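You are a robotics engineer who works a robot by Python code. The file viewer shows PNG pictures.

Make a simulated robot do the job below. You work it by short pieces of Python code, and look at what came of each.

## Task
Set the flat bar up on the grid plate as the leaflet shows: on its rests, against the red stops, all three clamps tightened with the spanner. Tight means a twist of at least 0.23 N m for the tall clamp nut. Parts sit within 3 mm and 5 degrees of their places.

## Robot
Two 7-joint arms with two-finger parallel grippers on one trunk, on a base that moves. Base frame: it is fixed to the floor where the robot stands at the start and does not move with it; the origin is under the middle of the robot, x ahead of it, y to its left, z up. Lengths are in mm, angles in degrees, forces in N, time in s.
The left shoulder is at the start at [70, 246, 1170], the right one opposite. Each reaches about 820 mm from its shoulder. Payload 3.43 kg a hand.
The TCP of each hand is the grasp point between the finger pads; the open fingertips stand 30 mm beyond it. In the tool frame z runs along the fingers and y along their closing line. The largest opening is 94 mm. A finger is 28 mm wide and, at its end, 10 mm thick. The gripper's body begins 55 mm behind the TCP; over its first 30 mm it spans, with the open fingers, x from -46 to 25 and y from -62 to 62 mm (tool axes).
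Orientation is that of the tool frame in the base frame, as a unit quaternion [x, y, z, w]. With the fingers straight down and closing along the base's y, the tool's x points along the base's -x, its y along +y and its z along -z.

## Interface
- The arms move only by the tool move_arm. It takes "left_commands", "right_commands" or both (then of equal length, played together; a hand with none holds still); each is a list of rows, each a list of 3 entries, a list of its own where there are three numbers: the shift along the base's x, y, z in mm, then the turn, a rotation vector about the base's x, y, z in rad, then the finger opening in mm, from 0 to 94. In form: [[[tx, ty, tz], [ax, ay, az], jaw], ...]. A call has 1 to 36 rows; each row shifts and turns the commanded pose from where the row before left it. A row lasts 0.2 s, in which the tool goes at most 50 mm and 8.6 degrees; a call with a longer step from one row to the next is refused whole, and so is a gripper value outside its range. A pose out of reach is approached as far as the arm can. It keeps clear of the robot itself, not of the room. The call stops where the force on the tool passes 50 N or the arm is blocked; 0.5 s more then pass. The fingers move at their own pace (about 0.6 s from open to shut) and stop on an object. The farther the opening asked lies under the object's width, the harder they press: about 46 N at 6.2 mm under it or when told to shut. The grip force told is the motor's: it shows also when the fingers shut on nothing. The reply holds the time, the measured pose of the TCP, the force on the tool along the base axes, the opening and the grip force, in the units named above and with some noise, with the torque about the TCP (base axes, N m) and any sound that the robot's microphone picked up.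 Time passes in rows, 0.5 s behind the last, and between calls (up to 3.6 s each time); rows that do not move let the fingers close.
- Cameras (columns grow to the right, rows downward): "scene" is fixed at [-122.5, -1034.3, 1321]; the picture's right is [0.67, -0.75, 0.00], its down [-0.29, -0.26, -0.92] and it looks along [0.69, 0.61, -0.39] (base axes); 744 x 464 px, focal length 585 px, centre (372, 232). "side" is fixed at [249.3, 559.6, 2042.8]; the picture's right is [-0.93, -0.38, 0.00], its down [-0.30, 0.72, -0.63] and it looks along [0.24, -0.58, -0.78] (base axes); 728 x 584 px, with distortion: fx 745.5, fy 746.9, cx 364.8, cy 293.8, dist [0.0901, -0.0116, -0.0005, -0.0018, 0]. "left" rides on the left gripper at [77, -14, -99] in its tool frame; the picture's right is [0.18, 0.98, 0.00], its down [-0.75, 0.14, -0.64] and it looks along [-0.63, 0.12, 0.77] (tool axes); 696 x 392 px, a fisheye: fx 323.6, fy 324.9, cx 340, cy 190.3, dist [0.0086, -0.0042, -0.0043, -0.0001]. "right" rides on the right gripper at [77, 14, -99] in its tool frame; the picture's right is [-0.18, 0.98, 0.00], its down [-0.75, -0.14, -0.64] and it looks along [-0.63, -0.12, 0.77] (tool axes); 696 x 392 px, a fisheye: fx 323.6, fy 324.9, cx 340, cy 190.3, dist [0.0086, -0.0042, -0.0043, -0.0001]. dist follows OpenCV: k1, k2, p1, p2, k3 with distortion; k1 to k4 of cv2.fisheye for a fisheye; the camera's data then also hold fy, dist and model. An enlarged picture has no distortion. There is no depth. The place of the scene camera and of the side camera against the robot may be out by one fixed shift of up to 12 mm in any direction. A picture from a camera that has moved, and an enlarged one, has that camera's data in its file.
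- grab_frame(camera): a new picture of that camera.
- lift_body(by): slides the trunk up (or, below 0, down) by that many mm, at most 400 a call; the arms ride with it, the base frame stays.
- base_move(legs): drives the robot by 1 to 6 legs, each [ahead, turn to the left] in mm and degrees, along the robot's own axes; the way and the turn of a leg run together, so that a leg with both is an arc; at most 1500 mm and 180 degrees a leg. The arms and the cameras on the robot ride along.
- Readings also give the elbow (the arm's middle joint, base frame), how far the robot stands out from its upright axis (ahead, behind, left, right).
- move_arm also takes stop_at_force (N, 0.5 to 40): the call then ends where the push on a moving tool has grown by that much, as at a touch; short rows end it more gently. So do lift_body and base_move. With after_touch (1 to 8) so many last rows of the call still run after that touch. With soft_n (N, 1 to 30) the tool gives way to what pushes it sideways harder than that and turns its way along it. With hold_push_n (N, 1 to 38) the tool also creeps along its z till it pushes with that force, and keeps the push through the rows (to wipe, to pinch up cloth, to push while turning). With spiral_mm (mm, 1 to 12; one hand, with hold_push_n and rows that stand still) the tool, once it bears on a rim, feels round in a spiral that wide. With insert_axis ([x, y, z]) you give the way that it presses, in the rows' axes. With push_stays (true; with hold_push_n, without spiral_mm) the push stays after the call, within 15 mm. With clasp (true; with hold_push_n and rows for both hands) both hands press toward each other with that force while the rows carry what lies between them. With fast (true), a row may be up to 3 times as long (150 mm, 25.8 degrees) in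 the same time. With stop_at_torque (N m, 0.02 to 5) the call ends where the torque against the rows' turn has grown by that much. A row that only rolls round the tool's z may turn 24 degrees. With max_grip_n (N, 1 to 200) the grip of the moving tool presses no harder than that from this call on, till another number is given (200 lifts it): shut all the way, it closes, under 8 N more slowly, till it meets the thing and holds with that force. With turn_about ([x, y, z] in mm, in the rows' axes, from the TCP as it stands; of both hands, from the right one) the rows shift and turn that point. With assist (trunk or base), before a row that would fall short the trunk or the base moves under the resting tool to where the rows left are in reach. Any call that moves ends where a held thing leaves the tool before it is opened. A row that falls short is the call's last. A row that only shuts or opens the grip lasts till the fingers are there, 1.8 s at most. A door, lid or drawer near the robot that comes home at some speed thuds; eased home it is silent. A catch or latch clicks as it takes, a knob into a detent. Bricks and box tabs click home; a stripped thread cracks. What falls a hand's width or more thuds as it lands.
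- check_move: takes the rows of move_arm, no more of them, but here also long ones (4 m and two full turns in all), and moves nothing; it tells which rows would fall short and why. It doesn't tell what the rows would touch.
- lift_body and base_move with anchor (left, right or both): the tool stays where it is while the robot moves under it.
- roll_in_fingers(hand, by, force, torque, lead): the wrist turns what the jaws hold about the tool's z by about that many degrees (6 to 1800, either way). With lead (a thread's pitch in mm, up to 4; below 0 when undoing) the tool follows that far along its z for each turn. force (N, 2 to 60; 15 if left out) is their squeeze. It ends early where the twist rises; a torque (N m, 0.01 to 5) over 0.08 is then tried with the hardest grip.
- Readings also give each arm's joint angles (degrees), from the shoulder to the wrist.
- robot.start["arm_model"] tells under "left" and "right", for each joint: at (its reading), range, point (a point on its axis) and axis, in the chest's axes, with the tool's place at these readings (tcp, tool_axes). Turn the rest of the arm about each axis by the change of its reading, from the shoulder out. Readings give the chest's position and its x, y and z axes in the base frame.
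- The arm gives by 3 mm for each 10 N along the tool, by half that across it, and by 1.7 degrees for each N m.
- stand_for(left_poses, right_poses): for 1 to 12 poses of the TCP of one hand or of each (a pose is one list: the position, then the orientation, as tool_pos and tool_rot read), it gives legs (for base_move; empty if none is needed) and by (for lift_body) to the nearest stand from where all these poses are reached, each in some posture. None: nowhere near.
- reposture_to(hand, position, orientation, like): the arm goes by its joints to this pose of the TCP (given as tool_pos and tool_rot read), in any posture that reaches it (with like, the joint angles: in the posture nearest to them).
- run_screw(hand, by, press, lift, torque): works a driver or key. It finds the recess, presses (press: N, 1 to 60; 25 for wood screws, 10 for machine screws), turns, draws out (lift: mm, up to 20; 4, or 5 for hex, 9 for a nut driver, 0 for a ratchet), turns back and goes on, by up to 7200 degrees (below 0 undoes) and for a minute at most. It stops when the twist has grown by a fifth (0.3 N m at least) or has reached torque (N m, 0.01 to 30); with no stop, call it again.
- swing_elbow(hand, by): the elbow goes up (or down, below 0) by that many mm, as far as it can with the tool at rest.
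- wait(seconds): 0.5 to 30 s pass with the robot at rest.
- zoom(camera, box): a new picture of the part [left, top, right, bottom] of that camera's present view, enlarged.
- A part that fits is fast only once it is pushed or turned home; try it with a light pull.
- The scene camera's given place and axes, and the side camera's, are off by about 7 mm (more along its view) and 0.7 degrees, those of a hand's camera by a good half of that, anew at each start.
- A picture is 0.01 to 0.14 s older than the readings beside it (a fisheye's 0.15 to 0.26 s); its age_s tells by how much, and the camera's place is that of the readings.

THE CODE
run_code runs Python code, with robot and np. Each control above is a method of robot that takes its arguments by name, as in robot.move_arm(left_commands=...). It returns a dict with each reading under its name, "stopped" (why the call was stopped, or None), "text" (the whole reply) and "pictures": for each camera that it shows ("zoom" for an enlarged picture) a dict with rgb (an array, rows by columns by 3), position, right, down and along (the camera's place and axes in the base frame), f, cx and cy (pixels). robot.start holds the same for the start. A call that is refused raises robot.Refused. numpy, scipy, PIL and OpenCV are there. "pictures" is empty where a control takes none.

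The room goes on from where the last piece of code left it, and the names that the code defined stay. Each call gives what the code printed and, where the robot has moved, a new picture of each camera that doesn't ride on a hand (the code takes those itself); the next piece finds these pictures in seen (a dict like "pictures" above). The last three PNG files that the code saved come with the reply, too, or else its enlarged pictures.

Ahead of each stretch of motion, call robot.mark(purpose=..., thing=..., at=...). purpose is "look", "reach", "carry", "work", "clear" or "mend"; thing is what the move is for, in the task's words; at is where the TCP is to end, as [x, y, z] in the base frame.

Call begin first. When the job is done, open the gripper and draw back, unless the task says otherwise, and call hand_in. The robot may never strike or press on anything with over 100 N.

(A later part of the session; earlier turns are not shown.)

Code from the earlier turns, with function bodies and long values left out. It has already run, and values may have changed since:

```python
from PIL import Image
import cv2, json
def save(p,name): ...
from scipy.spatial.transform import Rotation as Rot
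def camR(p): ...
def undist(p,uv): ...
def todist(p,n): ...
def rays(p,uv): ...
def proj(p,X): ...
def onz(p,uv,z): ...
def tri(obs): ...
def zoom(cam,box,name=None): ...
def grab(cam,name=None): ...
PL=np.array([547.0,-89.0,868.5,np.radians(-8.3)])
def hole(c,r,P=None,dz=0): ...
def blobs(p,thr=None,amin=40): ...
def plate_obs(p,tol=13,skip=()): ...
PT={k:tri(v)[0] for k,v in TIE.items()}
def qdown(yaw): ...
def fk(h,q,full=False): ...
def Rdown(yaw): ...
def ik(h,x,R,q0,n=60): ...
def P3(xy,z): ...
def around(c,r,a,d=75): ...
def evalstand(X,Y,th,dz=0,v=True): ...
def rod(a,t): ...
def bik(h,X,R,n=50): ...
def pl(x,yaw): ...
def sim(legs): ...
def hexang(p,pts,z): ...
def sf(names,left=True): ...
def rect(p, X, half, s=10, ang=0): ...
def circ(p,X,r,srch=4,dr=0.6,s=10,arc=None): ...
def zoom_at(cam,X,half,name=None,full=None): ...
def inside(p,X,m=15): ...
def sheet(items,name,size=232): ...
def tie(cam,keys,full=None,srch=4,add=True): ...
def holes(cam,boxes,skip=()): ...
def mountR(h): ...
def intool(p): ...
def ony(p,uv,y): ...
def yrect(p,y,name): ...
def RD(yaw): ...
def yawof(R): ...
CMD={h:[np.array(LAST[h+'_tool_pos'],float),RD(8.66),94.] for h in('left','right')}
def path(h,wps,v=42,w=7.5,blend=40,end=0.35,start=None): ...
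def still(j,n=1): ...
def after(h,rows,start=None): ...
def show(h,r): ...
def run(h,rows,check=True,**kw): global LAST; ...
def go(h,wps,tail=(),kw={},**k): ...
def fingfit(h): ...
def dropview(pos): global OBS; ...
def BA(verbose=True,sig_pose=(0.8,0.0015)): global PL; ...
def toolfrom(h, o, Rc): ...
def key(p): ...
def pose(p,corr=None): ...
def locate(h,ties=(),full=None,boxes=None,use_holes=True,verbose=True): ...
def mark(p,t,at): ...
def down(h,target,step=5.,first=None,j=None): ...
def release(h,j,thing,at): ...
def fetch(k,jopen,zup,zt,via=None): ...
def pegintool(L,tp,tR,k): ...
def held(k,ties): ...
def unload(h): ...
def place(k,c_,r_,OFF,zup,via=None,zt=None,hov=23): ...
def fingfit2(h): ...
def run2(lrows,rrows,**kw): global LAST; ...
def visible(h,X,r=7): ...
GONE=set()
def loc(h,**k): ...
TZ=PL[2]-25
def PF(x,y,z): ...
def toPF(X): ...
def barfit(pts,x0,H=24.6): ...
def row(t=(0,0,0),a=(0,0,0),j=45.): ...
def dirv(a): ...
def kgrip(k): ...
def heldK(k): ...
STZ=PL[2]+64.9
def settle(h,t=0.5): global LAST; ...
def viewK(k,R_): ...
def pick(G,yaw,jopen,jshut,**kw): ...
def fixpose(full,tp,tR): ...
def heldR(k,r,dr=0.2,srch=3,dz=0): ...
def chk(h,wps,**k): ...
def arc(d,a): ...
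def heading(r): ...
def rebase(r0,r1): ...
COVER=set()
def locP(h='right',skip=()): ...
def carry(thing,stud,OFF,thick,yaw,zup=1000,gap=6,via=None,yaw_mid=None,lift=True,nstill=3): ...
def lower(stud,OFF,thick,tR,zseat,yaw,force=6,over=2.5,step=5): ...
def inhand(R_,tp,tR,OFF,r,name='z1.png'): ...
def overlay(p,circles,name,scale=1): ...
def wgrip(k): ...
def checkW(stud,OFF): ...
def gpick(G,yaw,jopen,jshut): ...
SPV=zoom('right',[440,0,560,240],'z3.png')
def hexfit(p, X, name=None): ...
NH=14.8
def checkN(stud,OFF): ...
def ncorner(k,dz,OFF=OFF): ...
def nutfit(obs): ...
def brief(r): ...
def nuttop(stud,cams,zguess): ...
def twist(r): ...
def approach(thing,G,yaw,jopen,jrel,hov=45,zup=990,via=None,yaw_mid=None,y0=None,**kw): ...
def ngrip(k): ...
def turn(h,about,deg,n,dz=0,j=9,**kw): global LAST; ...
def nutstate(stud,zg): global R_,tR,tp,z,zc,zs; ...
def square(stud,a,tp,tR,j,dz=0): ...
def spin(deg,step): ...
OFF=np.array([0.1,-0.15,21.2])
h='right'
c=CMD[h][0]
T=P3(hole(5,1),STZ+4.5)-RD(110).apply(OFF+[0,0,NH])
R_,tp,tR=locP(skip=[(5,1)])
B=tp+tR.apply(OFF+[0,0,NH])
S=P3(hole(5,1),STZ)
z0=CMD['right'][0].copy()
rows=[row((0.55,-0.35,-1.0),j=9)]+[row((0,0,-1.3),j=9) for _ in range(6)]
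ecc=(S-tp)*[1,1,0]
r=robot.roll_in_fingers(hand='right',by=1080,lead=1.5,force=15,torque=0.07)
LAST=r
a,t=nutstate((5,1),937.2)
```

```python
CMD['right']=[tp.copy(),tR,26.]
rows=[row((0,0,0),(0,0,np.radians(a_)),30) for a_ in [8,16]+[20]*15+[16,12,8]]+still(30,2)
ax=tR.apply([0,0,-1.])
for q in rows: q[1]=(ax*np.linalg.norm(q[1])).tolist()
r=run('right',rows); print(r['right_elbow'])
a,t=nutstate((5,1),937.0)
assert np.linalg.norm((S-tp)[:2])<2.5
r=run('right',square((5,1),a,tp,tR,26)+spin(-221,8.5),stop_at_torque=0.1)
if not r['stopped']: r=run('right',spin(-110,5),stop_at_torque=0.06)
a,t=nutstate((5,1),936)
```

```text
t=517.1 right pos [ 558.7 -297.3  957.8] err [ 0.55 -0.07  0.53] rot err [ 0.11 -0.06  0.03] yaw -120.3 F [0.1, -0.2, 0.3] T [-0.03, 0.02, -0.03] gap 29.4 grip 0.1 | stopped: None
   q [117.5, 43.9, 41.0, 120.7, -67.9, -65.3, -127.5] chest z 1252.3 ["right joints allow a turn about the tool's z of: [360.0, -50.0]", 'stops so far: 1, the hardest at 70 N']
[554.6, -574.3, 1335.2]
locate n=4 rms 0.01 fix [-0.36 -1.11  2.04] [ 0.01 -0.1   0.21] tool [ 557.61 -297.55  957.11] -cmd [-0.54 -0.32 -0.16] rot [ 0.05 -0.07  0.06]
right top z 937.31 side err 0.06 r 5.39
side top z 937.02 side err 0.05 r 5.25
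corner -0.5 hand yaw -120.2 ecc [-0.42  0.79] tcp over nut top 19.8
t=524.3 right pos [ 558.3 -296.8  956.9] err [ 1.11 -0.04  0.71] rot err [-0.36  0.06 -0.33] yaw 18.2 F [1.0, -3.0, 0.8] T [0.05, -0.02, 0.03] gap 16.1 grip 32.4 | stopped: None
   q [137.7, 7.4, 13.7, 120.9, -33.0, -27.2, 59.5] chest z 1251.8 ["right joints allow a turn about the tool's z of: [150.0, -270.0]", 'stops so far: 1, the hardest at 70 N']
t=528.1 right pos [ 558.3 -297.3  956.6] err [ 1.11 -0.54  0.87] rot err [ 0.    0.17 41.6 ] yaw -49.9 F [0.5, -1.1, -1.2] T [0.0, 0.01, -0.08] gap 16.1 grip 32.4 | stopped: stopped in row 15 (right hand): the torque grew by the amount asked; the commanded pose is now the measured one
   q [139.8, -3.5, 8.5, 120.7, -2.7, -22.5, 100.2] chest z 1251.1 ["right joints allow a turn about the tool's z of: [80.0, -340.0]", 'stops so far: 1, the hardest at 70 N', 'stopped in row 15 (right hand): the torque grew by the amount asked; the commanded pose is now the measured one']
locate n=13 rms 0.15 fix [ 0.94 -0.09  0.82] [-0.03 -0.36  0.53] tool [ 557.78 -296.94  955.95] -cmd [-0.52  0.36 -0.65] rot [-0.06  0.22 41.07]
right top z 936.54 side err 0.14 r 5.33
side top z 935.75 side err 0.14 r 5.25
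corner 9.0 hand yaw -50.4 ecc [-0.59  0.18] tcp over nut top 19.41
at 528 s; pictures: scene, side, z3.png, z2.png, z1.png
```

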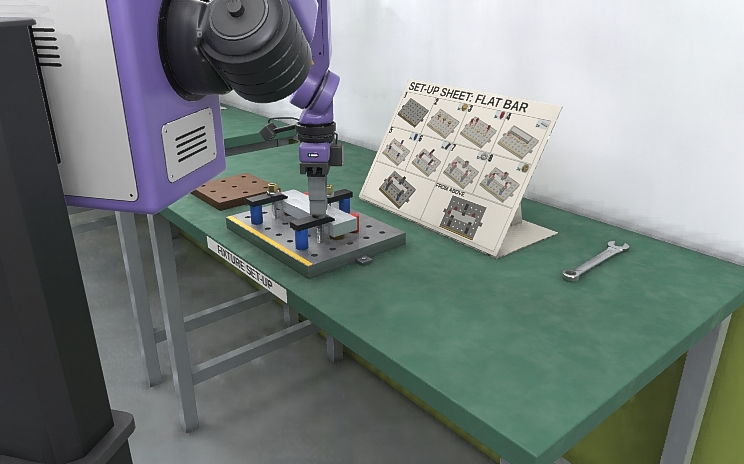

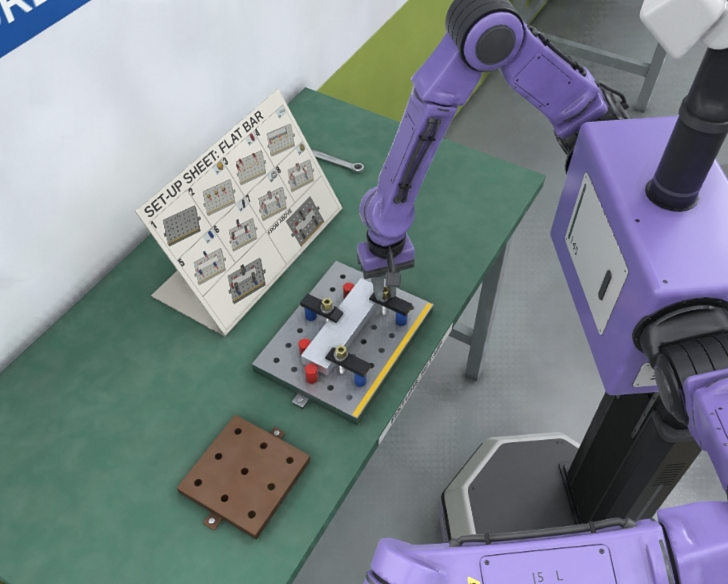

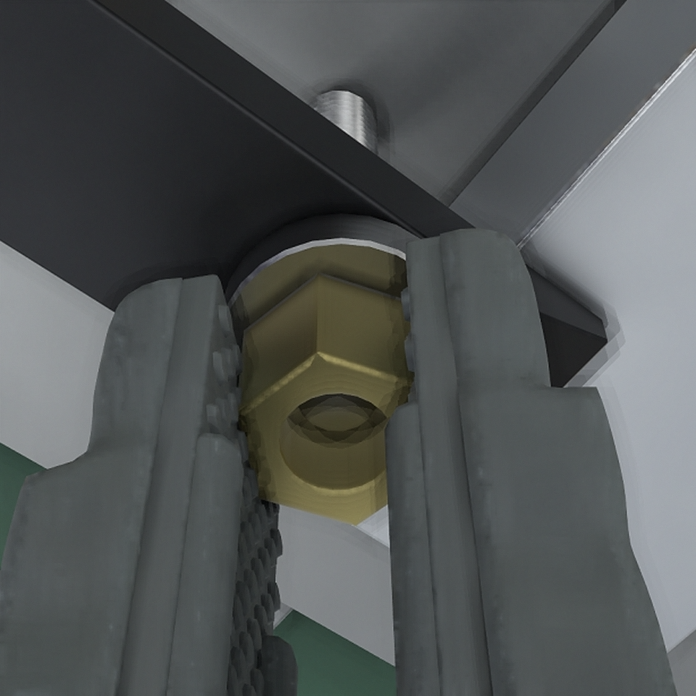

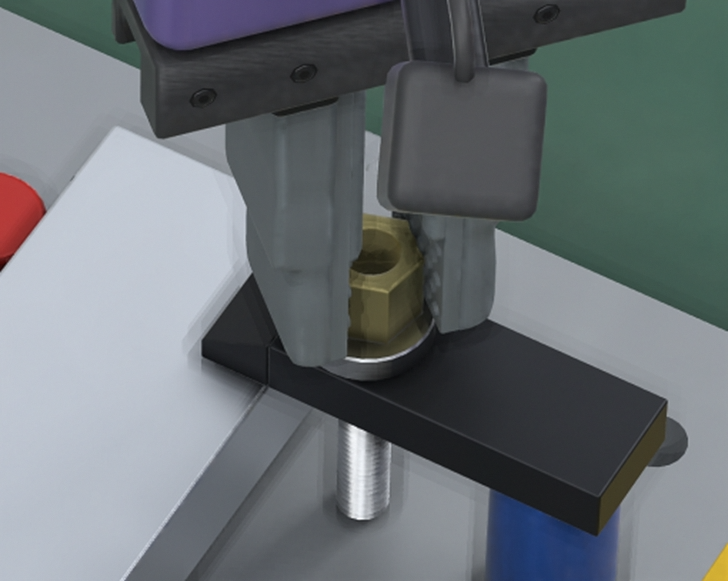

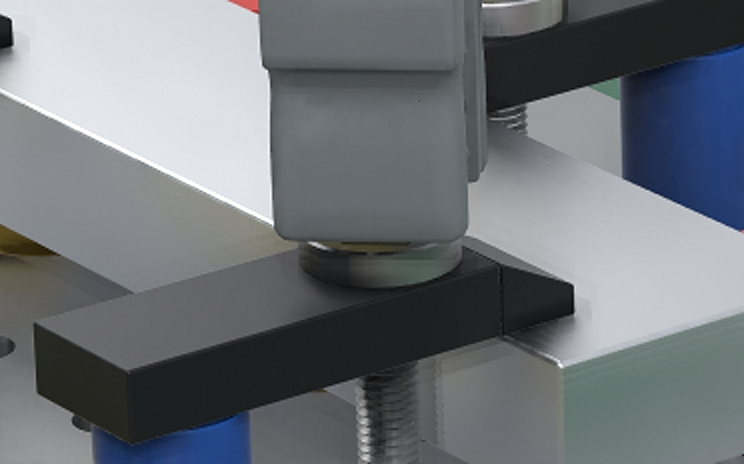

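```python
print({k:np.round(v,1) for k,v in PT.items() if k not in GONE})
print(GONE,COVER)
a=grab('side','side.png'); b=grab('scene','scene.png'); save(SPV,'spv.png')
```

```text
{'Bnl': array([ 455.9, -591. ,  862.1]), 'Bnr': array([ 448. , -646. ,  861.9]), 'Bfl': array([ 669.2, -621.5,  862. ]), 'Bfr': array([ 660.5, -676.8,  862.7]), 'ring': array([ 777.7, -691.6,  849.4]), 'S11': array([ 579.5, -138.3,  927.9]), 'S51': array([ 557.2, -296.8,  927.9]), 'S33': array([ 647.6, -228.7,  927.9]), 'g0': array([607.1, 165.7, 872.3]), 'g1': array([599.2, 111.6, 872.2]), 'g2': array([591.8,  56.8, 872.2]), 'r0': array([661.4, 158. , 891.3]), 'r1': array([653.7, 103.8, 891.3]), 'r2': array([646.1,  49.2, 891.3])}
{'W2', 'K3', 'b1', 'nutC', 'K1', 'nutB', 'W1', 'W3', 'K2', 'nutA', 'b2', 'b0'} {(1, 1), (3, 3)}
at 528 s; pictures: side.png, scene.png, spv.png
```

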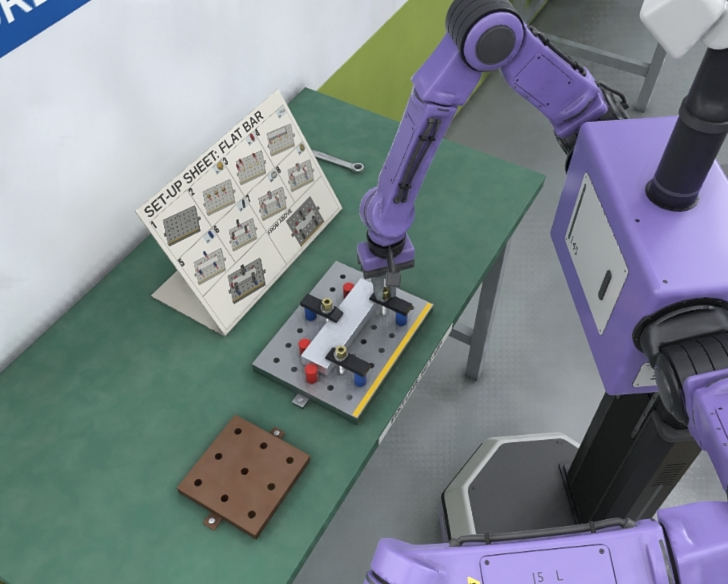

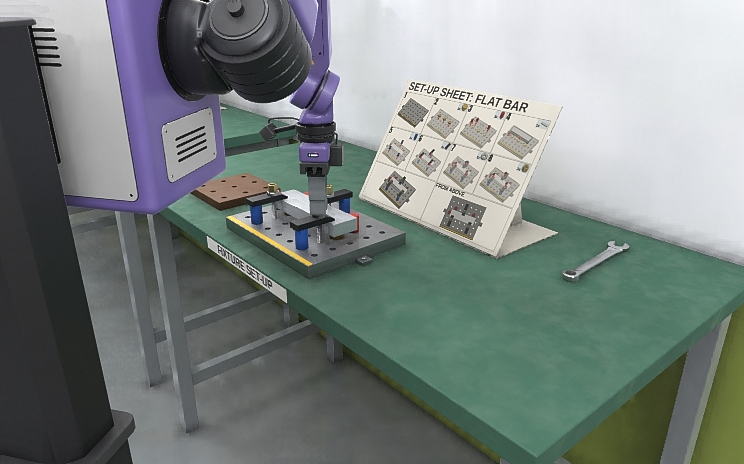

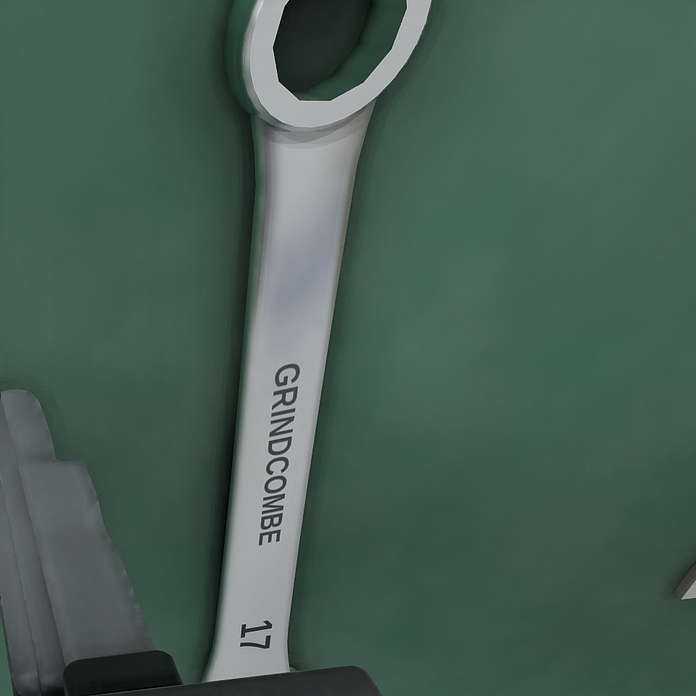

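```python
zs=zoom('scene',[545,225,645,295],'z1.png')
zl=zoom('side',[210,185,340,320],'z2.png')
zr=zoom_at('side',[800,-693,849],45,'z3.png')
print(SPV['position'],SPV['f'],SPV['rgb'].shape)
```

```text
[ 751.5 -753.5  988.8] 697.3 (696, 696, 3)
at 528 s; pictures: z1.png, z2.png, z3.png
```

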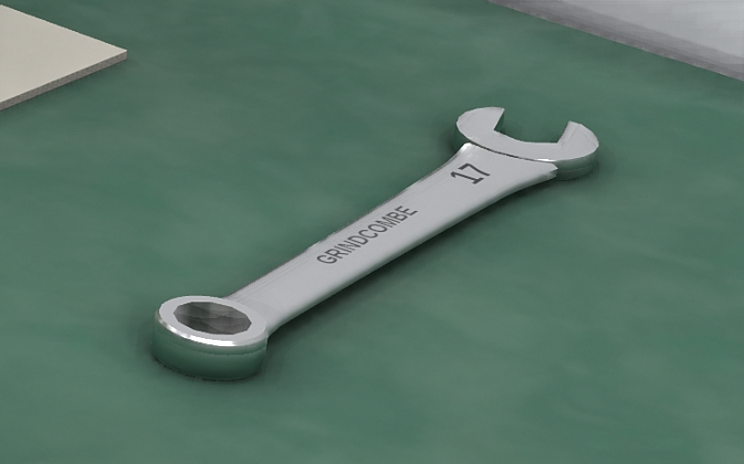

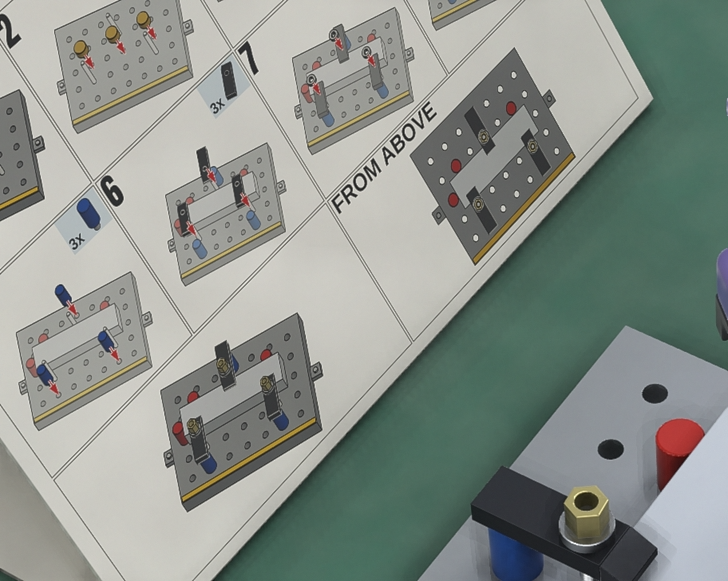

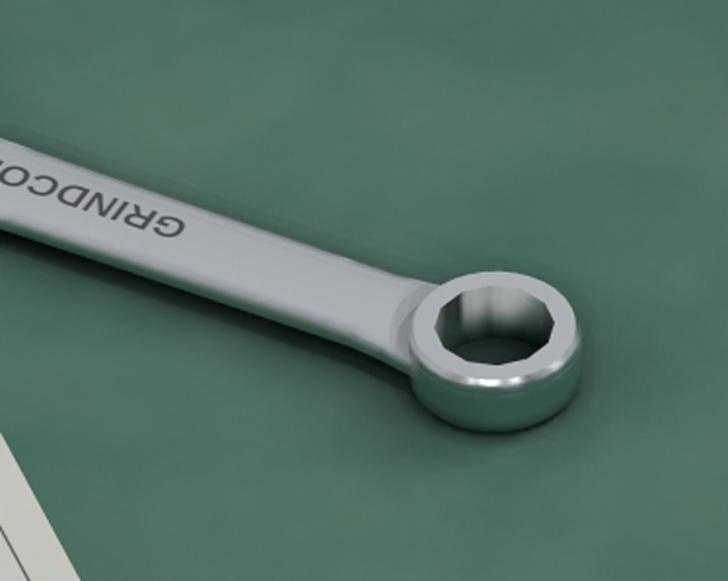

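```python
zr=zoom_at('side',[778,-692,849],22)
zc=zoom_at('scene',[778,-692,849],22)
ims=[]
for p in (zr,zc,SPV):
    W,rr,s=circ(p,np.array([777.7,-691.7,849.7]),10,2.5,dr=1.0); print(W,rr,s)
    W2,rr2,s2=circ(p,np.array([777.7,-691.7,849.7]),14.0,2.5,dr=1.0); print('outer',W2,rr2,s2)
    im=rect(p,np.array([777.7,-691.7,849.7]),20,12).copy()
    c=(im.shape[0]-1)/2
    for k in range(-15,16,5):
        cv2.line(im,(int(c+k*12),0),(int(c+k*12),8),(255,0,255),1); cv2.line(im,(0,int(c+k*12)),(8,int(c+k*12)),(255,0,255),1)
    cv2.drawMarker(im,(int(c),int(c)),(255,0,255),0,10,1)
    ims.append(im)
Image.fromarray(np.hstack(ims)).save('z1.png')
zs=zoom('scene',[550,225,640,290]); zz=zoom_at('side',[830,-697,847],70)
ims=[rect(p,np.array([865,-700,846.5]),115,4)[:,300:620] for p in (zs,zz,SPV)]
Image.fromarray(np.hstack(ims)).save('z2.png')
```

```text
[ 777.4 -690.9  849.7] 9.549999999999999 14.277140499865498
outer [ 777.   -689.95  849.7 ] 14.0 10.561945973895
[ 776.65 -692.    849.7 ] 9.5 12.404526567058975
outer [ 775.55 -692.95  849.7 ] 14.2 9.843404604923158
[ 777.65 -691.8   849.7 ] 9.549999999999999 12.020925609801788
outer [ 777.7 -691.8  849.7] 13.149999999999999 8.880181282451398
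at 528 s; pictures: z1.png, z2.png
```

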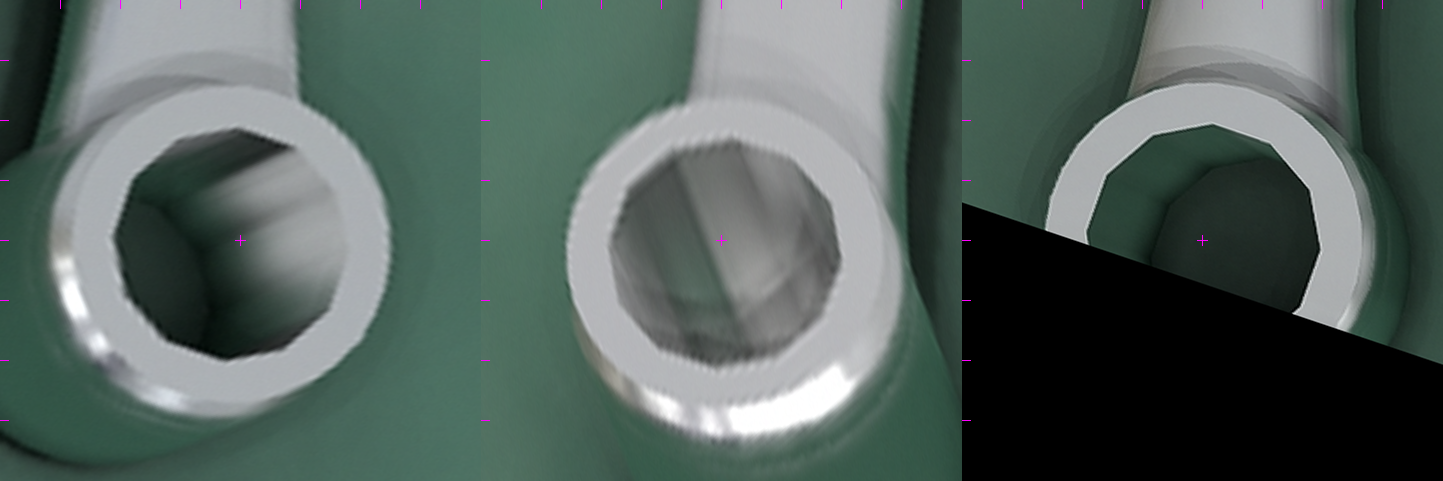

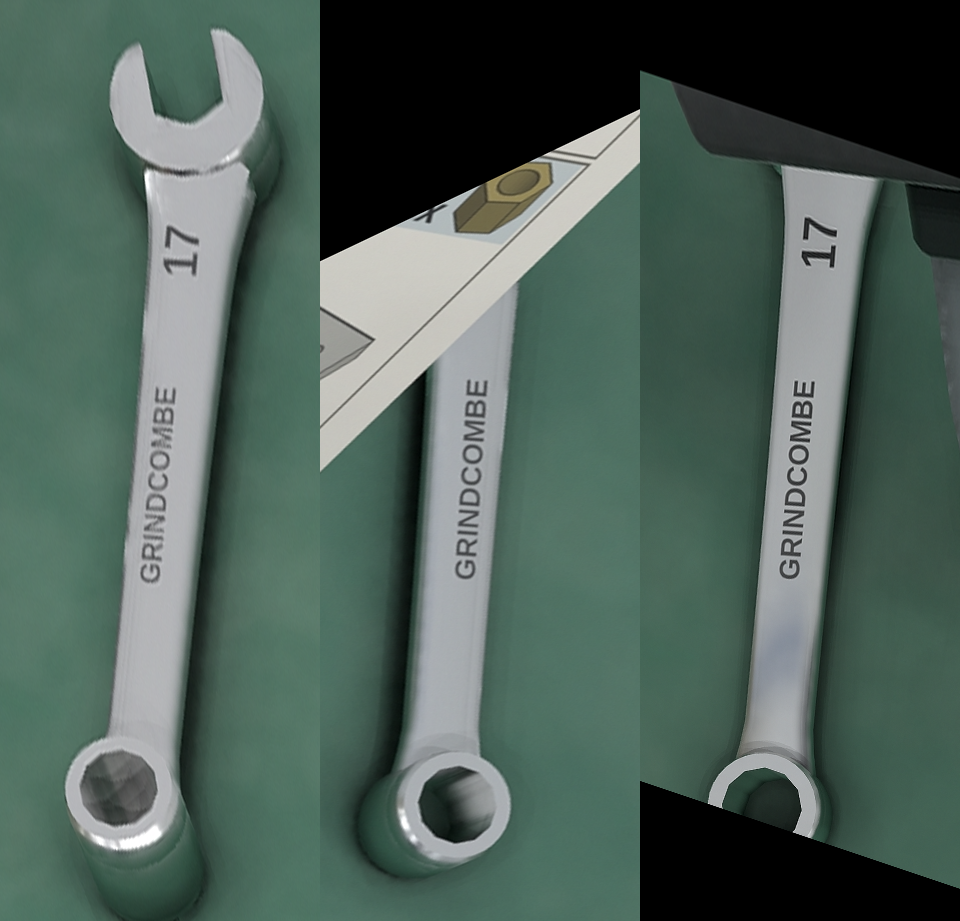

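```python
CMD['right']=[np.array([557.4,-296.9,956.0]),RD(-49.9),10.]; COVER.add((5,1))
h='right'
GS=np.array([877.1,-700.3,TZ+33.0]); YS=-5.0
def tcp_for(stud,yaw,L=72,z=957): return P3(np.array(hole(*stud))[:2]-L*np.array([np.cos(np.radians(yaw)),np.sin(np.radians(yaw))]),z)
w=[(P3(CMD[h][0],992),-49.9,29),(np.array([720,-655,1000.]),-20,45),(GS+[0,0,90],YS,45),(GS+[0,0,45],YS,45),(GS,YS,45)]
print(chk(h,w,blend=[14,80,40,1]))
for s,ys in [((5,1),(54,30,5)),((5,1),(-6,-30,-55)),((3,3),(12.5,-15,-36)),((1,1),(51,28,3)),((1,1),(-9,-33,-57))]:
    w=[(P3(CMD[h][0],992),-49.9,29),(tcp_for(s,ys[0],105,992),ys[0],29)]+[(tcp_for(s,y),y,29) for y in ys]
    print(s,ys,chk(h,w,blend=1,v=48,w=8.4))
# leaflet plane quad
print(PF((297,0)) if True else '', toPF((770,-551)))
```

```text
(18, '[ 876.1  -700.01  947.46]', 'right hand would fall short: row 15, 16, 17, 18 (row 15: the arm is stretched; short by 8.0 mm and 1.0 degrees; the last pose is in reach with the trunk moved by -150.0 mm; with assist the robot looks for a place from which the rows are in reach)')
(5, 1) (54, 30, 5) (22, '', 'every row is in reach')
(5, 1) (-6, -30, -55) (15, '', 'every row is in reach')
(3, 3) (12.5, -15, -36) (17, '', 'every row is in reach')
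(1, 1) (51, 28, 3) (22, '', 'every row is in reach')
(1, 1) (-9, -33, -57) (14, '', 'every row is in reach')
Traceback (most recent call last):
  File "code118", line 11, in <module>
    print(PF((297,0)) if True else '', toPF((770,-551)))
          ~~^^^^^^^^^
TypeError: PF() missing 2 required positional arguments: 'y' and 'z'
at 528 s; pictures: scene, side
```

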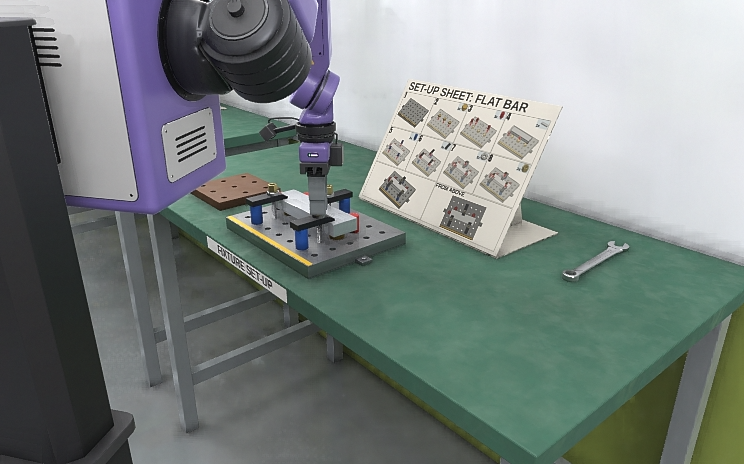

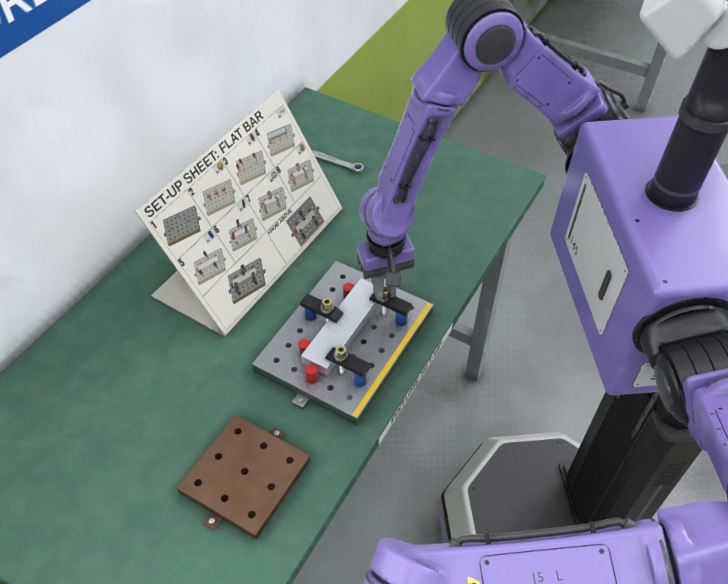

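```python
AM=robot.start['arm_model']['right']
print(AM if isinstance(AM,dict) else type(AM))
def pose_(p,y): return [float(v) for v in p]+[float(v) for v in RD(y).as_quat()]
pk=[pose_(GS,YS),pose_(GS+[0,0,45],YS)]
arcs=[pose_(tcp_for(s,y),y) for s,ys in [((5,1),(54,5)),((3,3),(12.5,-36)),((1,1),(51,3))] for y in ys]
print(robot.stand_for(right_poses=pk)['text'])
print(robot.stand_for(right_poses=pk+arcs)['text'])
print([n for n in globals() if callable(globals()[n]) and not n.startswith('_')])
```

```text
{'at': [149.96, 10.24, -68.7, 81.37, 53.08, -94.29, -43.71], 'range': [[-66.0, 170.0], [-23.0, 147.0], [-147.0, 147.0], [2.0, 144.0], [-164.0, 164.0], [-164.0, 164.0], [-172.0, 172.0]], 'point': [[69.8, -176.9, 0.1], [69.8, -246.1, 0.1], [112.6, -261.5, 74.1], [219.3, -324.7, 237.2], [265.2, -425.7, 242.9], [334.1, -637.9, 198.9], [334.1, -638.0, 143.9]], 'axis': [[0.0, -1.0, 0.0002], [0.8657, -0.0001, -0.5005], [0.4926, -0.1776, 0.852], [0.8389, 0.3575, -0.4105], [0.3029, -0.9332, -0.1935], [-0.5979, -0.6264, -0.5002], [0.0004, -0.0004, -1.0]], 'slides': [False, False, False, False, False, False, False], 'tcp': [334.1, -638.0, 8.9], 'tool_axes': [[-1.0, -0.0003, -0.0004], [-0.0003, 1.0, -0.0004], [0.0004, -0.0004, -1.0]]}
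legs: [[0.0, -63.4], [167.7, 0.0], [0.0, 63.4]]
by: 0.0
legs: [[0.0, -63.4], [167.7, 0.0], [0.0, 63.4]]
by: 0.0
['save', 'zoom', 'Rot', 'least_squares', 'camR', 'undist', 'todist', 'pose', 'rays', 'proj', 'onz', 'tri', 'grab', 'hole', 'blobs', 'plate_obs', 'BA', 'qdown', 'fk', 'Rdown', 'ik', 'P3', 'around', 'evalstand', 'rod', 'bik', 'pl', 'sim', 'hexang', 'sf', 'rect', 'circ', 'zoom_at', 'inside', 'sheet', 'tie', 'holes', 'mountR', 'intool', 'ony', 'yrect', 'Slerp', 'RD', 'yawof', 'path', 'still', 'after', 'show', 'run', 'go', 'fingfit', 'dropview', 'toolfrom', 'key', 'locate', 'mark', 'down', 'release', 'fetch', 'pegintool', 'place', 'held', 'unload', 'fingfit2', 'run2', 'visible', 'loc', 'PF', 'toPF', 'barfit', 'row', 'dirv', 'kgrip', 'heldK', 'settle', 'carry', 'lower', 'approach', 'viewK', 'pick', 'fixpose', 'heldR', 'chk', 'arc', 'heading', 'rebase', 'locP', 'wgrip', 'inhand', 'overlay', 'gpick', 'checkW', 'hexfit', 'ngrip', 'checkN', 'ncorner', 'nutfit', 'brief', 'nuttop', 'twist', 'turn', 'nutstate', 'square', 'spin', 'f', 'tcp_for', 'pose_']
at 528 s; pictures: scene, side
```

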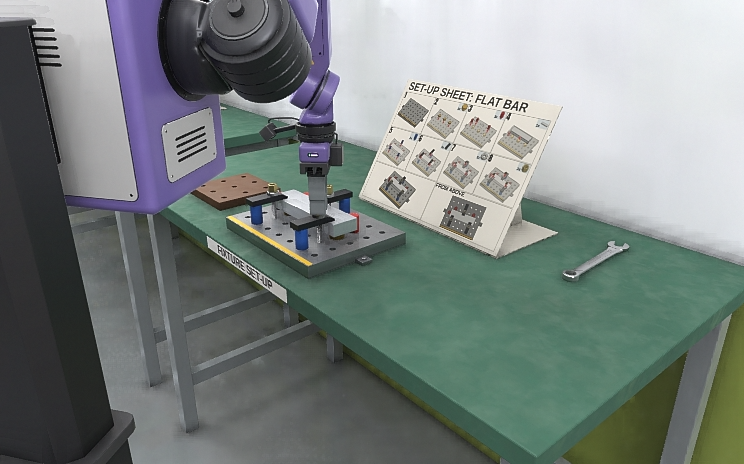

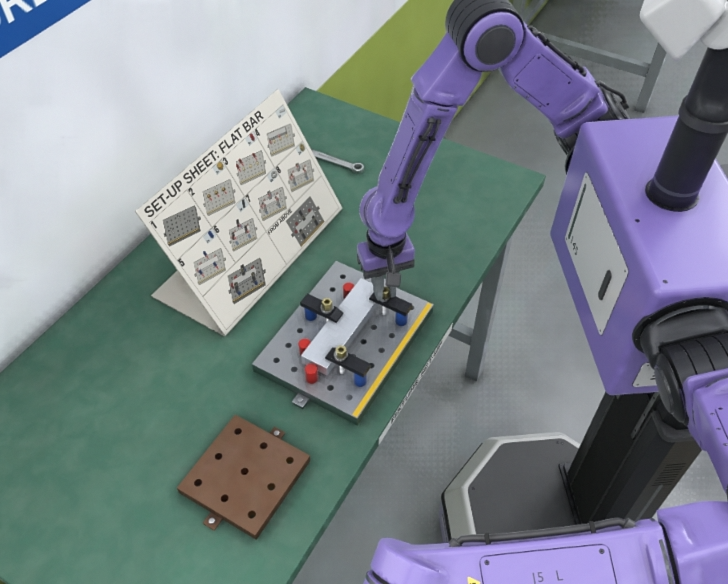

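```python
a=grab('side'); b=grab('scene')
za=zoom('side',[420,100,728,560],'z1.png'); zb=zoom('scene',[0,60,330,464],'z2.png')
```

```text
at 528 s; pictures: z1.png, z2.png
```

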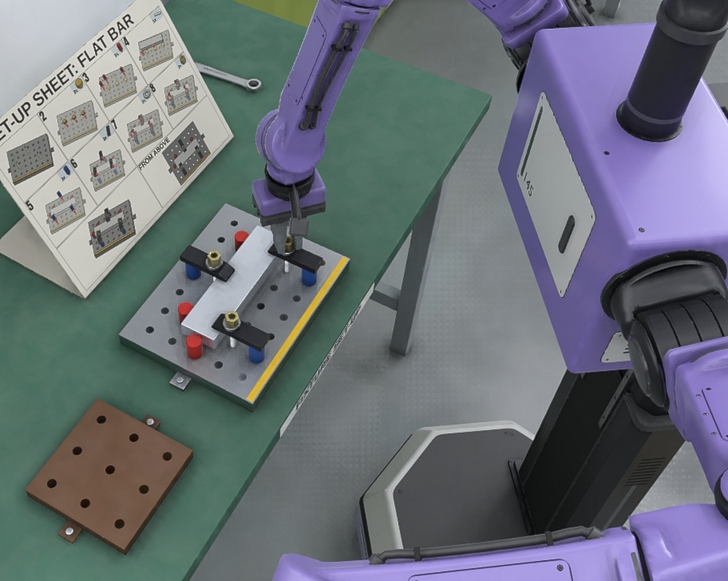

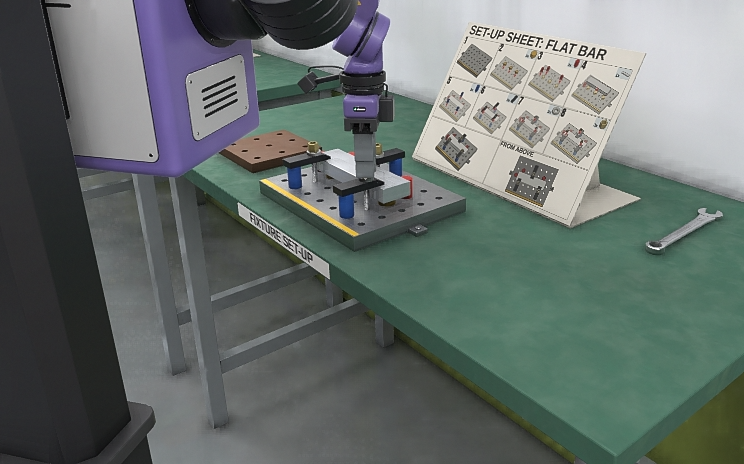

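```python
c0=np.array([106.7,-323.7,0]); Rb=Rot.from_euler('z',28,degrees=True)
X,e=tri([(b,(225,176)),(a,(553,235))]); print('chest corner',X,e,Rb.inv().apply(X-c0))
print('bench corner',onz(a,(545,176),TZ),onz(b,(537,456),TZ),'leg foot',onz(a,(472,378),0),'base front',[Rb.inv().apply(onz(a,uv,300)-c0).round() for uv in[(443,497),(484,437),(560,432)]])
AMr=robot.start['arm_model']['right']; AM=robot.start['arm_model']
qnow=LAST['right_joint angles']
def stand(X,Y,th,zc,T,v=False):
    R_b=Rot.from_euler('z',th,degrees=True).as_matrix(); c=np.array([X,Y,zc]); sh=c+R_b@np.array([69.8,-246.1,0]); out=[]
    for n,x,yaw in T:
        D=np.linalg.norm(x+[0,0,190]-sh); out.append(f'{n}:{D:.0f}')
    print((round(X),round(Y),round(th),zc),'edge',round(-57-((X-PL[0])*np.cos(PL[3])+(Y-PL[1])*np.sin(PL[3]))),' '.join(out))
T=[('G',GS,YS)]+[(f'{s[0]}{s[1]}@{y}',tcp_for(s,y),y) for s,ys in [((5,1),(54,5,-6,-52)),((3,3),(12.5,-36)),((1,1),(51,3))] for y in ys]
def arcp(d,a_):
    ch=d if abs(a_)<1e-6 else d*np.sinc(np.radians(a_)/2/np.pi)
    return 106.7+ch*np.cos(np.radians(28+a_/2)),-323.7+ch*np.sin(np.radians(28+a_/2)),28+a_
for d,a_ in[(0,0),(0,20),(60,0),(80,0),(100,0),(60,10),(100,-10),(120,-18),(150,-30),(150,-45),(180,-60)]:
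    print((d,a_),end=' '); stand(*arcp(d,a_),1251,T)
```

```text
chest corner [ 288.88 -413.3  1080.6 ] [0.2, 0.2] [ 118.8  -164.64 1080.6 ]
bench corner [ 360.82 -838.94  837.97] [ 360.38 -844.48  837.97] leg foot [ 424.16 -785.39    0.  ] base front [array([270., -41., 300.]), array([ 137., -191.,  300.]), array([ -61., -187.,  300.])]
(0, 0) (107, -324, 28, 1251) edge 345 G:652 51@54:296 51@5:306 51@-6:315 51@-52:368 33@12.5:408 33@-36:456 11@51:415 11@3:442
(0, 20) (107, -324, 48, 1251) edge 345 G:631 51@54:222 51@5:226 51@-6:234 51@-52:284 33@12.5:325 33@-36:371 11@51:330 11@3:356
(60, 0) (160, -296, 28, 1251) edge 297 G:614 51@54:241 51@5:253 51@-6:263 51@-52:315 33@12.5:352 33@-36:401 11@51:363 11@3:393
(80, 0) (177, -286, 28, 1251) edge 281 G:602 51@54:223 51@5:237 51@-6:247 51@-52:298 33@12.5:334 33@-36:383 11@51:346 11@3:377
(100, 0) (195, -277, 28, 1251) edge 264 G:590 51@54:206 51@5:221 51@-6:231 51@-52:282 33@12.5:316 33@-36:365 11@51:329 11@3:362
(60, 10) (157, -291, 38, 1251) edge 300 G:606 51@54:203 51@5:212 51@-6:222 51@-52:272 33@12.5:309 33@-36:357 11@51:318 11@3:349
(100, -10) (199, -285, 18, 1251) edge 260 G:604 51@54:247 51@5:263 51@-6:274 51@-52:326 33@12.5:361 33@-36:411 11@51:374 11@3:406
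(120, -18) (220, -285, 10, 1251) edge 239 G:607 51@54:265 51@5:282 51@-6:293 51@-52:346 33@12.5:380 33@-36:431 11@51:394 11@3:425
(150, -30) (251, -290, -2, 1251) edge 207 G:617 51@54:293 51@5:310 51@-6:321 51@-52:374 33@12.5:409 33@-36:460 11@51:423 11@3:454
(150, -45) (252, -310, -17, 1251) edge 203 G:672 51@54:356 51@5:370 51@-6:380 51@-52:433 33@12.5:472 33@-36:521 11@51:481 11@3:508
(180, -60) (278, -330, -32, 1251) edge 174 G:707 51@54:392 51@5:403 51@-6:413 51@-52:465 33@12.5:507 33@-36:555 11@51:513 11@3:537
at 528 s; pictures: none, as the robot has not moved
```

```python
def standq(X,Y,th,zc,T):
    R_b=Rot.from_euler('z',th,degrees=True).as_matrix(); c=np.array([X,Y,zc])
    for n,x,yaw in T:
        q,e,m=ik('right',R_b.T@(x-c),R_b.T@Rdown(yaw),qnow,60); print('  ',n,q.round(),round(e,1),round(m))
for d,a_ in[(105,-5),(115,-12)]:
    print((d,a_),end=' '); stand(*arcp(d,a_),1251,T); standq(*arcp(d,a_),1251,T)
```

```text
(105, -5) (201, -279, 23, 1251) edge 258 G:593 51@54:222 51@5:238 51@-6:248 51@-52:300 33@12.5:334 33@-36:384 11@51:348 11@3:380
   G [ 99.  59.  21.  49. -20. -61.  12.] 0.0 47
   51@54 [151. -10.  14. 144. -54.   2.  39.] 71.8 0
   51@5 [152. -15.  28. 144. -29.  -1.  80.] 33.8 0
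   51@-6 [151. -16.  29. 144. -27.  -3.  91.] 10.2 0
   51@-52 [148. -15.  30. 134. -19. -13. 133.] 0.0 8
   33@12.5 [139.  -0.  24. 127. -41. -24.  81.] 0.0 17
   33@-36 [135.  -6.  28. 116. -29. -30. 125.] 0.0 17
   11@51 [132.   1.  37. 124. -54. -36.  67.] 0.0 20
   11@3 [129.  -6.  43. 117. -49. -40. 119.] 0.0 17
(115, -12) (213, -281, 16, 1251) edge 246 G:597 51@54:243 51@5:260 51@-6:271 51@-52:323 33@12.5:357 33@-36:408 11@51:371 11@3:404
   G [ 95.  49.  24.  46. -19. -62.  14.] 0.0 44
   51@54 [148.  -8.  21. 144. -67.  -6.  54.] 21.9 0
   51@5 [151. -16.  34. 143. -41.  -7.  92.] 0.0 1
   51@-6 [150. -16.  36. 140. -39.  -9. 104.] 0.0 4
   51@-52 [145. -16.  36. 129. -30. -19. 145.] 0.0 7
   33@12.5 [135.  -2.  32. 122. -45. -31.  86.] 0.0 21
   33@-36 [130.  -7.  36. 110. -37. -38. 133.] 0.0 16
   11@51 [126.  -1.  45. 119. -56. -44.  69.] 0.0 22
   11@3 [121.  -7.  52. 111. -54. -50. 123.] 0.0 16
at 528 s; pictures: none, as the robot has not moved
```

```python
GS=np.array([870.1,-699.7,TZ+33.0])
T=[('G',GS,YS)]+[(f'{s[0]}{s[1]}@{y}',tcp_for(s,y,L,z),y) for s,ys in [((5,1),((-6,105,975),(-6,79,957),(-55,79,957))),((3,3),((12.5,79,957),(-36,79,957))),((1,1),((51,79,957),(3,79,957)))] for y,L,z in ys]
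for d,a_ in[(125,-20),(135,-23),(145,-27)]:
    print((d,a_),end=' '); stand(*arcp(d,a_),1251,T); standq(*arcp(d,a_),1251,T)
```

```text
(125, -20) (225, -285, 8, 1251) edge 234 G:602 51@-6:278 51@-6:294 51@-55:356 33@12.5:380 33@-36:435 11@51:392 11@3:427
   G [ 92.  38.  27.  43. -19. -64.  16.] 0.0 41
   51@-6 [148. -13.  49. 139. -52. -22. 124.] 0.0 5
   51@-6 [144. -14.  43. 135. -55. -20. 121.] 0.0 9
   51@-55 [140. -17.  44. 122. -38. -28. 156.] 0.0 6
   33@12.5 [129.  -3.  42. 117. -50. -40.  92.] 0.0 20
   33@-36 [121.  -8.  48. 103. -45. -50. 142.] 0.0 15
   11@51 [119.  -4.  53. 114. -58. -53.  72.] 0.0 19
   11@3 [110.  -9.  61. 105. -59. -64. 128.] 0.0 14
(135, -23) (235, -286, 5, 1251) edge 223 G:602 51@-6:284 51@-6:300 51@-55:362 33@12.5:385 33@-36:441 11@51:397 11@3:433
   G [ 92.  35.  28.  43. -20. -64.  17.] 0.0 41
   51@-6 [146. -13.  52. 138. -55. -25. 128.] 0.0 6
   51@-6 [141. -13.  46. 134. -59. -25. 126.] 0.0 10
   51@-55 [139. -18.  47. 121. -40. -30. 159.] 0.0 5
   33@12.5 [126.  -4.  45. 116. -52. -44.  95.] 0.0 19
   33@-36 [118.  -9.  51. 102. -48. -54. 145.] 0.0 14
   11@51 [116.  -5.  56. 113. -60. -57.  73.] 0.0 18
   11@3 [105. -11.  65. 104. -61. -70. 130.] 0.0 12
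(145, -27) (246, -288, 1, 1251) edge 213 G:606 51@-6:293 51@-6:309 51@-55:371 33@12.5:395 33@-36:451 11@51:407 11@3:442
   G [ 91.  29.  30.  41. -20. -66.  18.] 0.0 39
   51@-6 [142. -13.  56. 136. -58. -31. 131.] 0.0 8
   51@-6 [136. -12.  50. 132. -63. -32. 130.] 0.0 11
   51@-55 [137. -20.  50. 119. -42. -33. 161.] 0.0 3
   33@12.5 [122.  -5.  50. 113. -55. -49.  97.] 0.0 18
   33@-36 [113. -10.  56.  99. -52. -60. 148.] 0.0 13
   11@51 [111.  -7.  61. 110. -62. -63.  75.] 0.0 16
   11@3 [ 99. -13.  69. 101. -64. -77. 132.] 0.0 10
at 528 s; pictures: none, as the robot has not moved
```

```python
h='right'
top=P3(CMD[h][0],1000)
mark('clear','clamp nut',top)
rows=still(29); rows+=path(h,[(top,-49.9,29)],start=after(h,rows))
r0=run(h,rows)
mark('reach','spanner',GS)
r1=robot.base_move(legs=[[134,-22]]); LAST=r1; print(r1['stopped']); rebase(r0,r1)
y0=yawof(CMD[h][1])
w=[(np.array([765,-670,985.]),-25,45),(GS+[0,0,85],YS,45),(GS+[0,0,45],YS,45),(GS,YS,45)]
print(chk(h,w,blend=[80,40,1]))
for s,ys in [((5,1),(54,30,5)),((5,1),(-6,-30,-55)),((3,3),(12.5,-15,-36)),((1,1),(51,28,3)),((1,1),(-9,-33,-57))]:
    w=[(tcp_for(s,ys[0],105,992),ys[0],29),(tcp_for(s,ys[0],105),ys[0],29)]+[(tcp_for(s,y,79),y,29) for y in ys]
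    print(s,ys,chk(h,w,blend=1,v=48,w=8.4))
```

```text
t=529.8 right pos [ 556.8 -295.4 1001.1] err [-0.6  1.5  1.1] rot err [-0.01  0.26  0.61] yaw -49.3 F [0.5, 0.2, -0.8] T [-0.02, 0.0, -0.03] gap 29.1 grip 0.0 | stopped: None
   q [148.1, -2.1, 9.6, 123.2, -0.2, -29.5, 101.0] chest z 1251.0 ["right joints allow a turn about the tool's z of: [80.0, -340.0]", 'stops so far: 1, the hardest at 70 N']
None
t=532.4 left pos [ 661.3  239.6 1139.3] err [ 0.22 -0.34 -0.88] rot err [-0.22  0.06  0.06] yaw -28.1 F [-0.5, 0.2, 0.5] T [0.0, 0.01, -0.03] gap 35.8 grip 0.1 | stopped: None
   q [163.2, 55.3, 3.7, 92.7, -30.1, -89.0, -2.9] chest z 1251.5 ['stops so far: 1, the hardest at 70 N']
t=532.4 right pos [ 660.8 -431.4 1000.9] err [-0.08 -0.03  0.13] rot err [0.02 0.41 0.65] yaw -71.8 F [0.1, -0.9, 0.6] T [0.03, 0.04, 0.01] gap 29.1 grip 0.0 | stopped: None
   q [148.1, -2.1, 9.6, 123.0, 0.0, -29.9, 101.0] chest z 1251.5 ['stops so far: 1, the hardest at 70 N']
chest [234.8, -283.4, 1251.5] 5.439788816898805
(13, '', 'every row is in reach')
(5, 1) (54, 30, 5) (24, '[ 525.28 -390.66  993.58]', 'right hand would fall short: row 13, 14, 15 (row 13: joint 4 at its end (1 is at the shoulder); short by 8.0 mm and 6.0 degrees; another posture of the arm reaches the last pose; with assist the robot looks for a place from which the rows are in reach)')
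(5, 1) (-6, -30, -55) (17, '[ 452.76 -285.79  974.65]', "right hand would fall short: row 9 (row 9: the arm would meet the robot's body; short by 26.0 mm and 5.0 degrees; another posture of the arm reaches the last pose; with assist the robot looks for a place from which the rows are in reach)")
(3, 3) (12.5, -15, -36) (19, '', 'every row is in reach')
(1, 1) (51, 28, 3) (24, '', 'every row is in reach')
(1, 1) (-9, -33, -57) (17, '[536.49 -72.07 957.  ]', "right hand would fall short: row 17 (row 17: the arm would meet the robot's body; short by 4.0 mm and 3.0 degrees; another posture of the arm reaches the last pose; with assist the robot looks for a place from which the rows are in reach)")
at 532 s; pictures: scene, side
```

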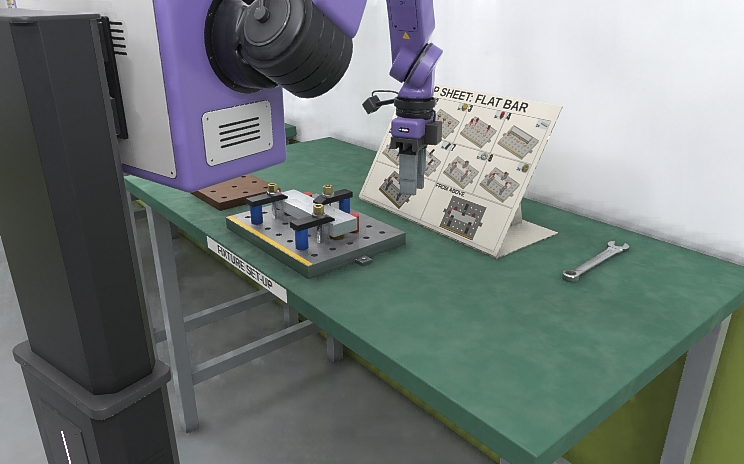

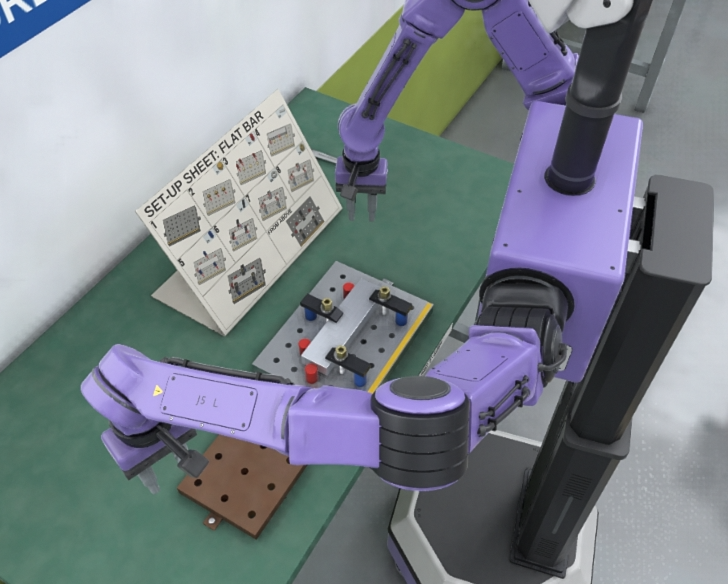

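```python
def u2(a): return np.array([np.cos(np.radians(a)),np.sin(np.radians(a)),0.])
for L in(72,62,55):
    G=P3(np.array([777.5,-691.6])+(172-L)*u2(-5)[:2],TZ+33)
    print('L',L,G,chk(h,[(np.array([765,-670,985.]),-25,45),(G+[0,0,85],YS,45),(G+[0,0,45],YS,45),(G,YS,45)],blend=[80,40,1]))
    for s,ys in [((5,1),(54,30,5)),((5,1),(-6,-30,-55)),((3,3),(12.5,-15,-36)),((1,1),(51,28,3))]:
        pre=tcp_for(s,ys[0],L)-21*u2(ys[0]+15); post=tcp_for(s,ys[-1],L)-21*u2(ys[-1]+15)
        w=[(pre+[0,0,25],ys[0],29),(pre,ys[0],29)]+[(tcp_for(s,y,L),y,29) for y in ys]+[(post,ys[-1],29),(post+[0,0,25],ys[-1],29)]
        c=chk(h,w,blend=1,v=48,w=8.4); print('  ',s,ys,c[0],c[1],c[2][:130])
```

```text
L 72 [ 877.12 -700.32  870.97] (13, '', 'every row is in reach')
   (5, 1) (54, 30, 5) 25 [ 507.34 -374.62  980.36] right hand would fall short: row 16 (row 16: joint 4 at its end (1 is at the shoulder); short by 12.0 mm and 8.0 degrees; the last
   (5, 1) (-6, -30, -55) 18 [ 464.84 -292.52  972.88] right hand would fall short: row 9 (row 9: the arm would meet the robot's body; short by 7.0 mm and 2.0 degrees; another posture o
   (3, 3) (12.5, -15, -36) 20  every row is in reach
   (1, 1) (51, 28, 3) 24  every row is in reach
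L 62 [ 887.08 -701.19  870.97] (13, '', 'every row is in reach')
   (5, 1) (54, 30, 5) 25  every row is in reach
   (5, 1) (-6, -30, -55) 18  every row is in reach
   (3, 3) (12.5, -15, -36) 20  every row is in reach
   (1, 1) (51, 28, 3) 24  every row is in reach
L 55 [ 894.05 -701.8   870.97] (13, '', 'every row is in reach')
   (5, 1) (54, 30, 5) 25  every row is in reach
   (5, 1) (-6, -30, -55) 18  every row is in reach
   (3, 3) (12.5, -15, -36) 20  every row is in reach
   (1, 1) (51, 28, 3) 24  every row is in reach
at 532 s; pictures: scene, side
```

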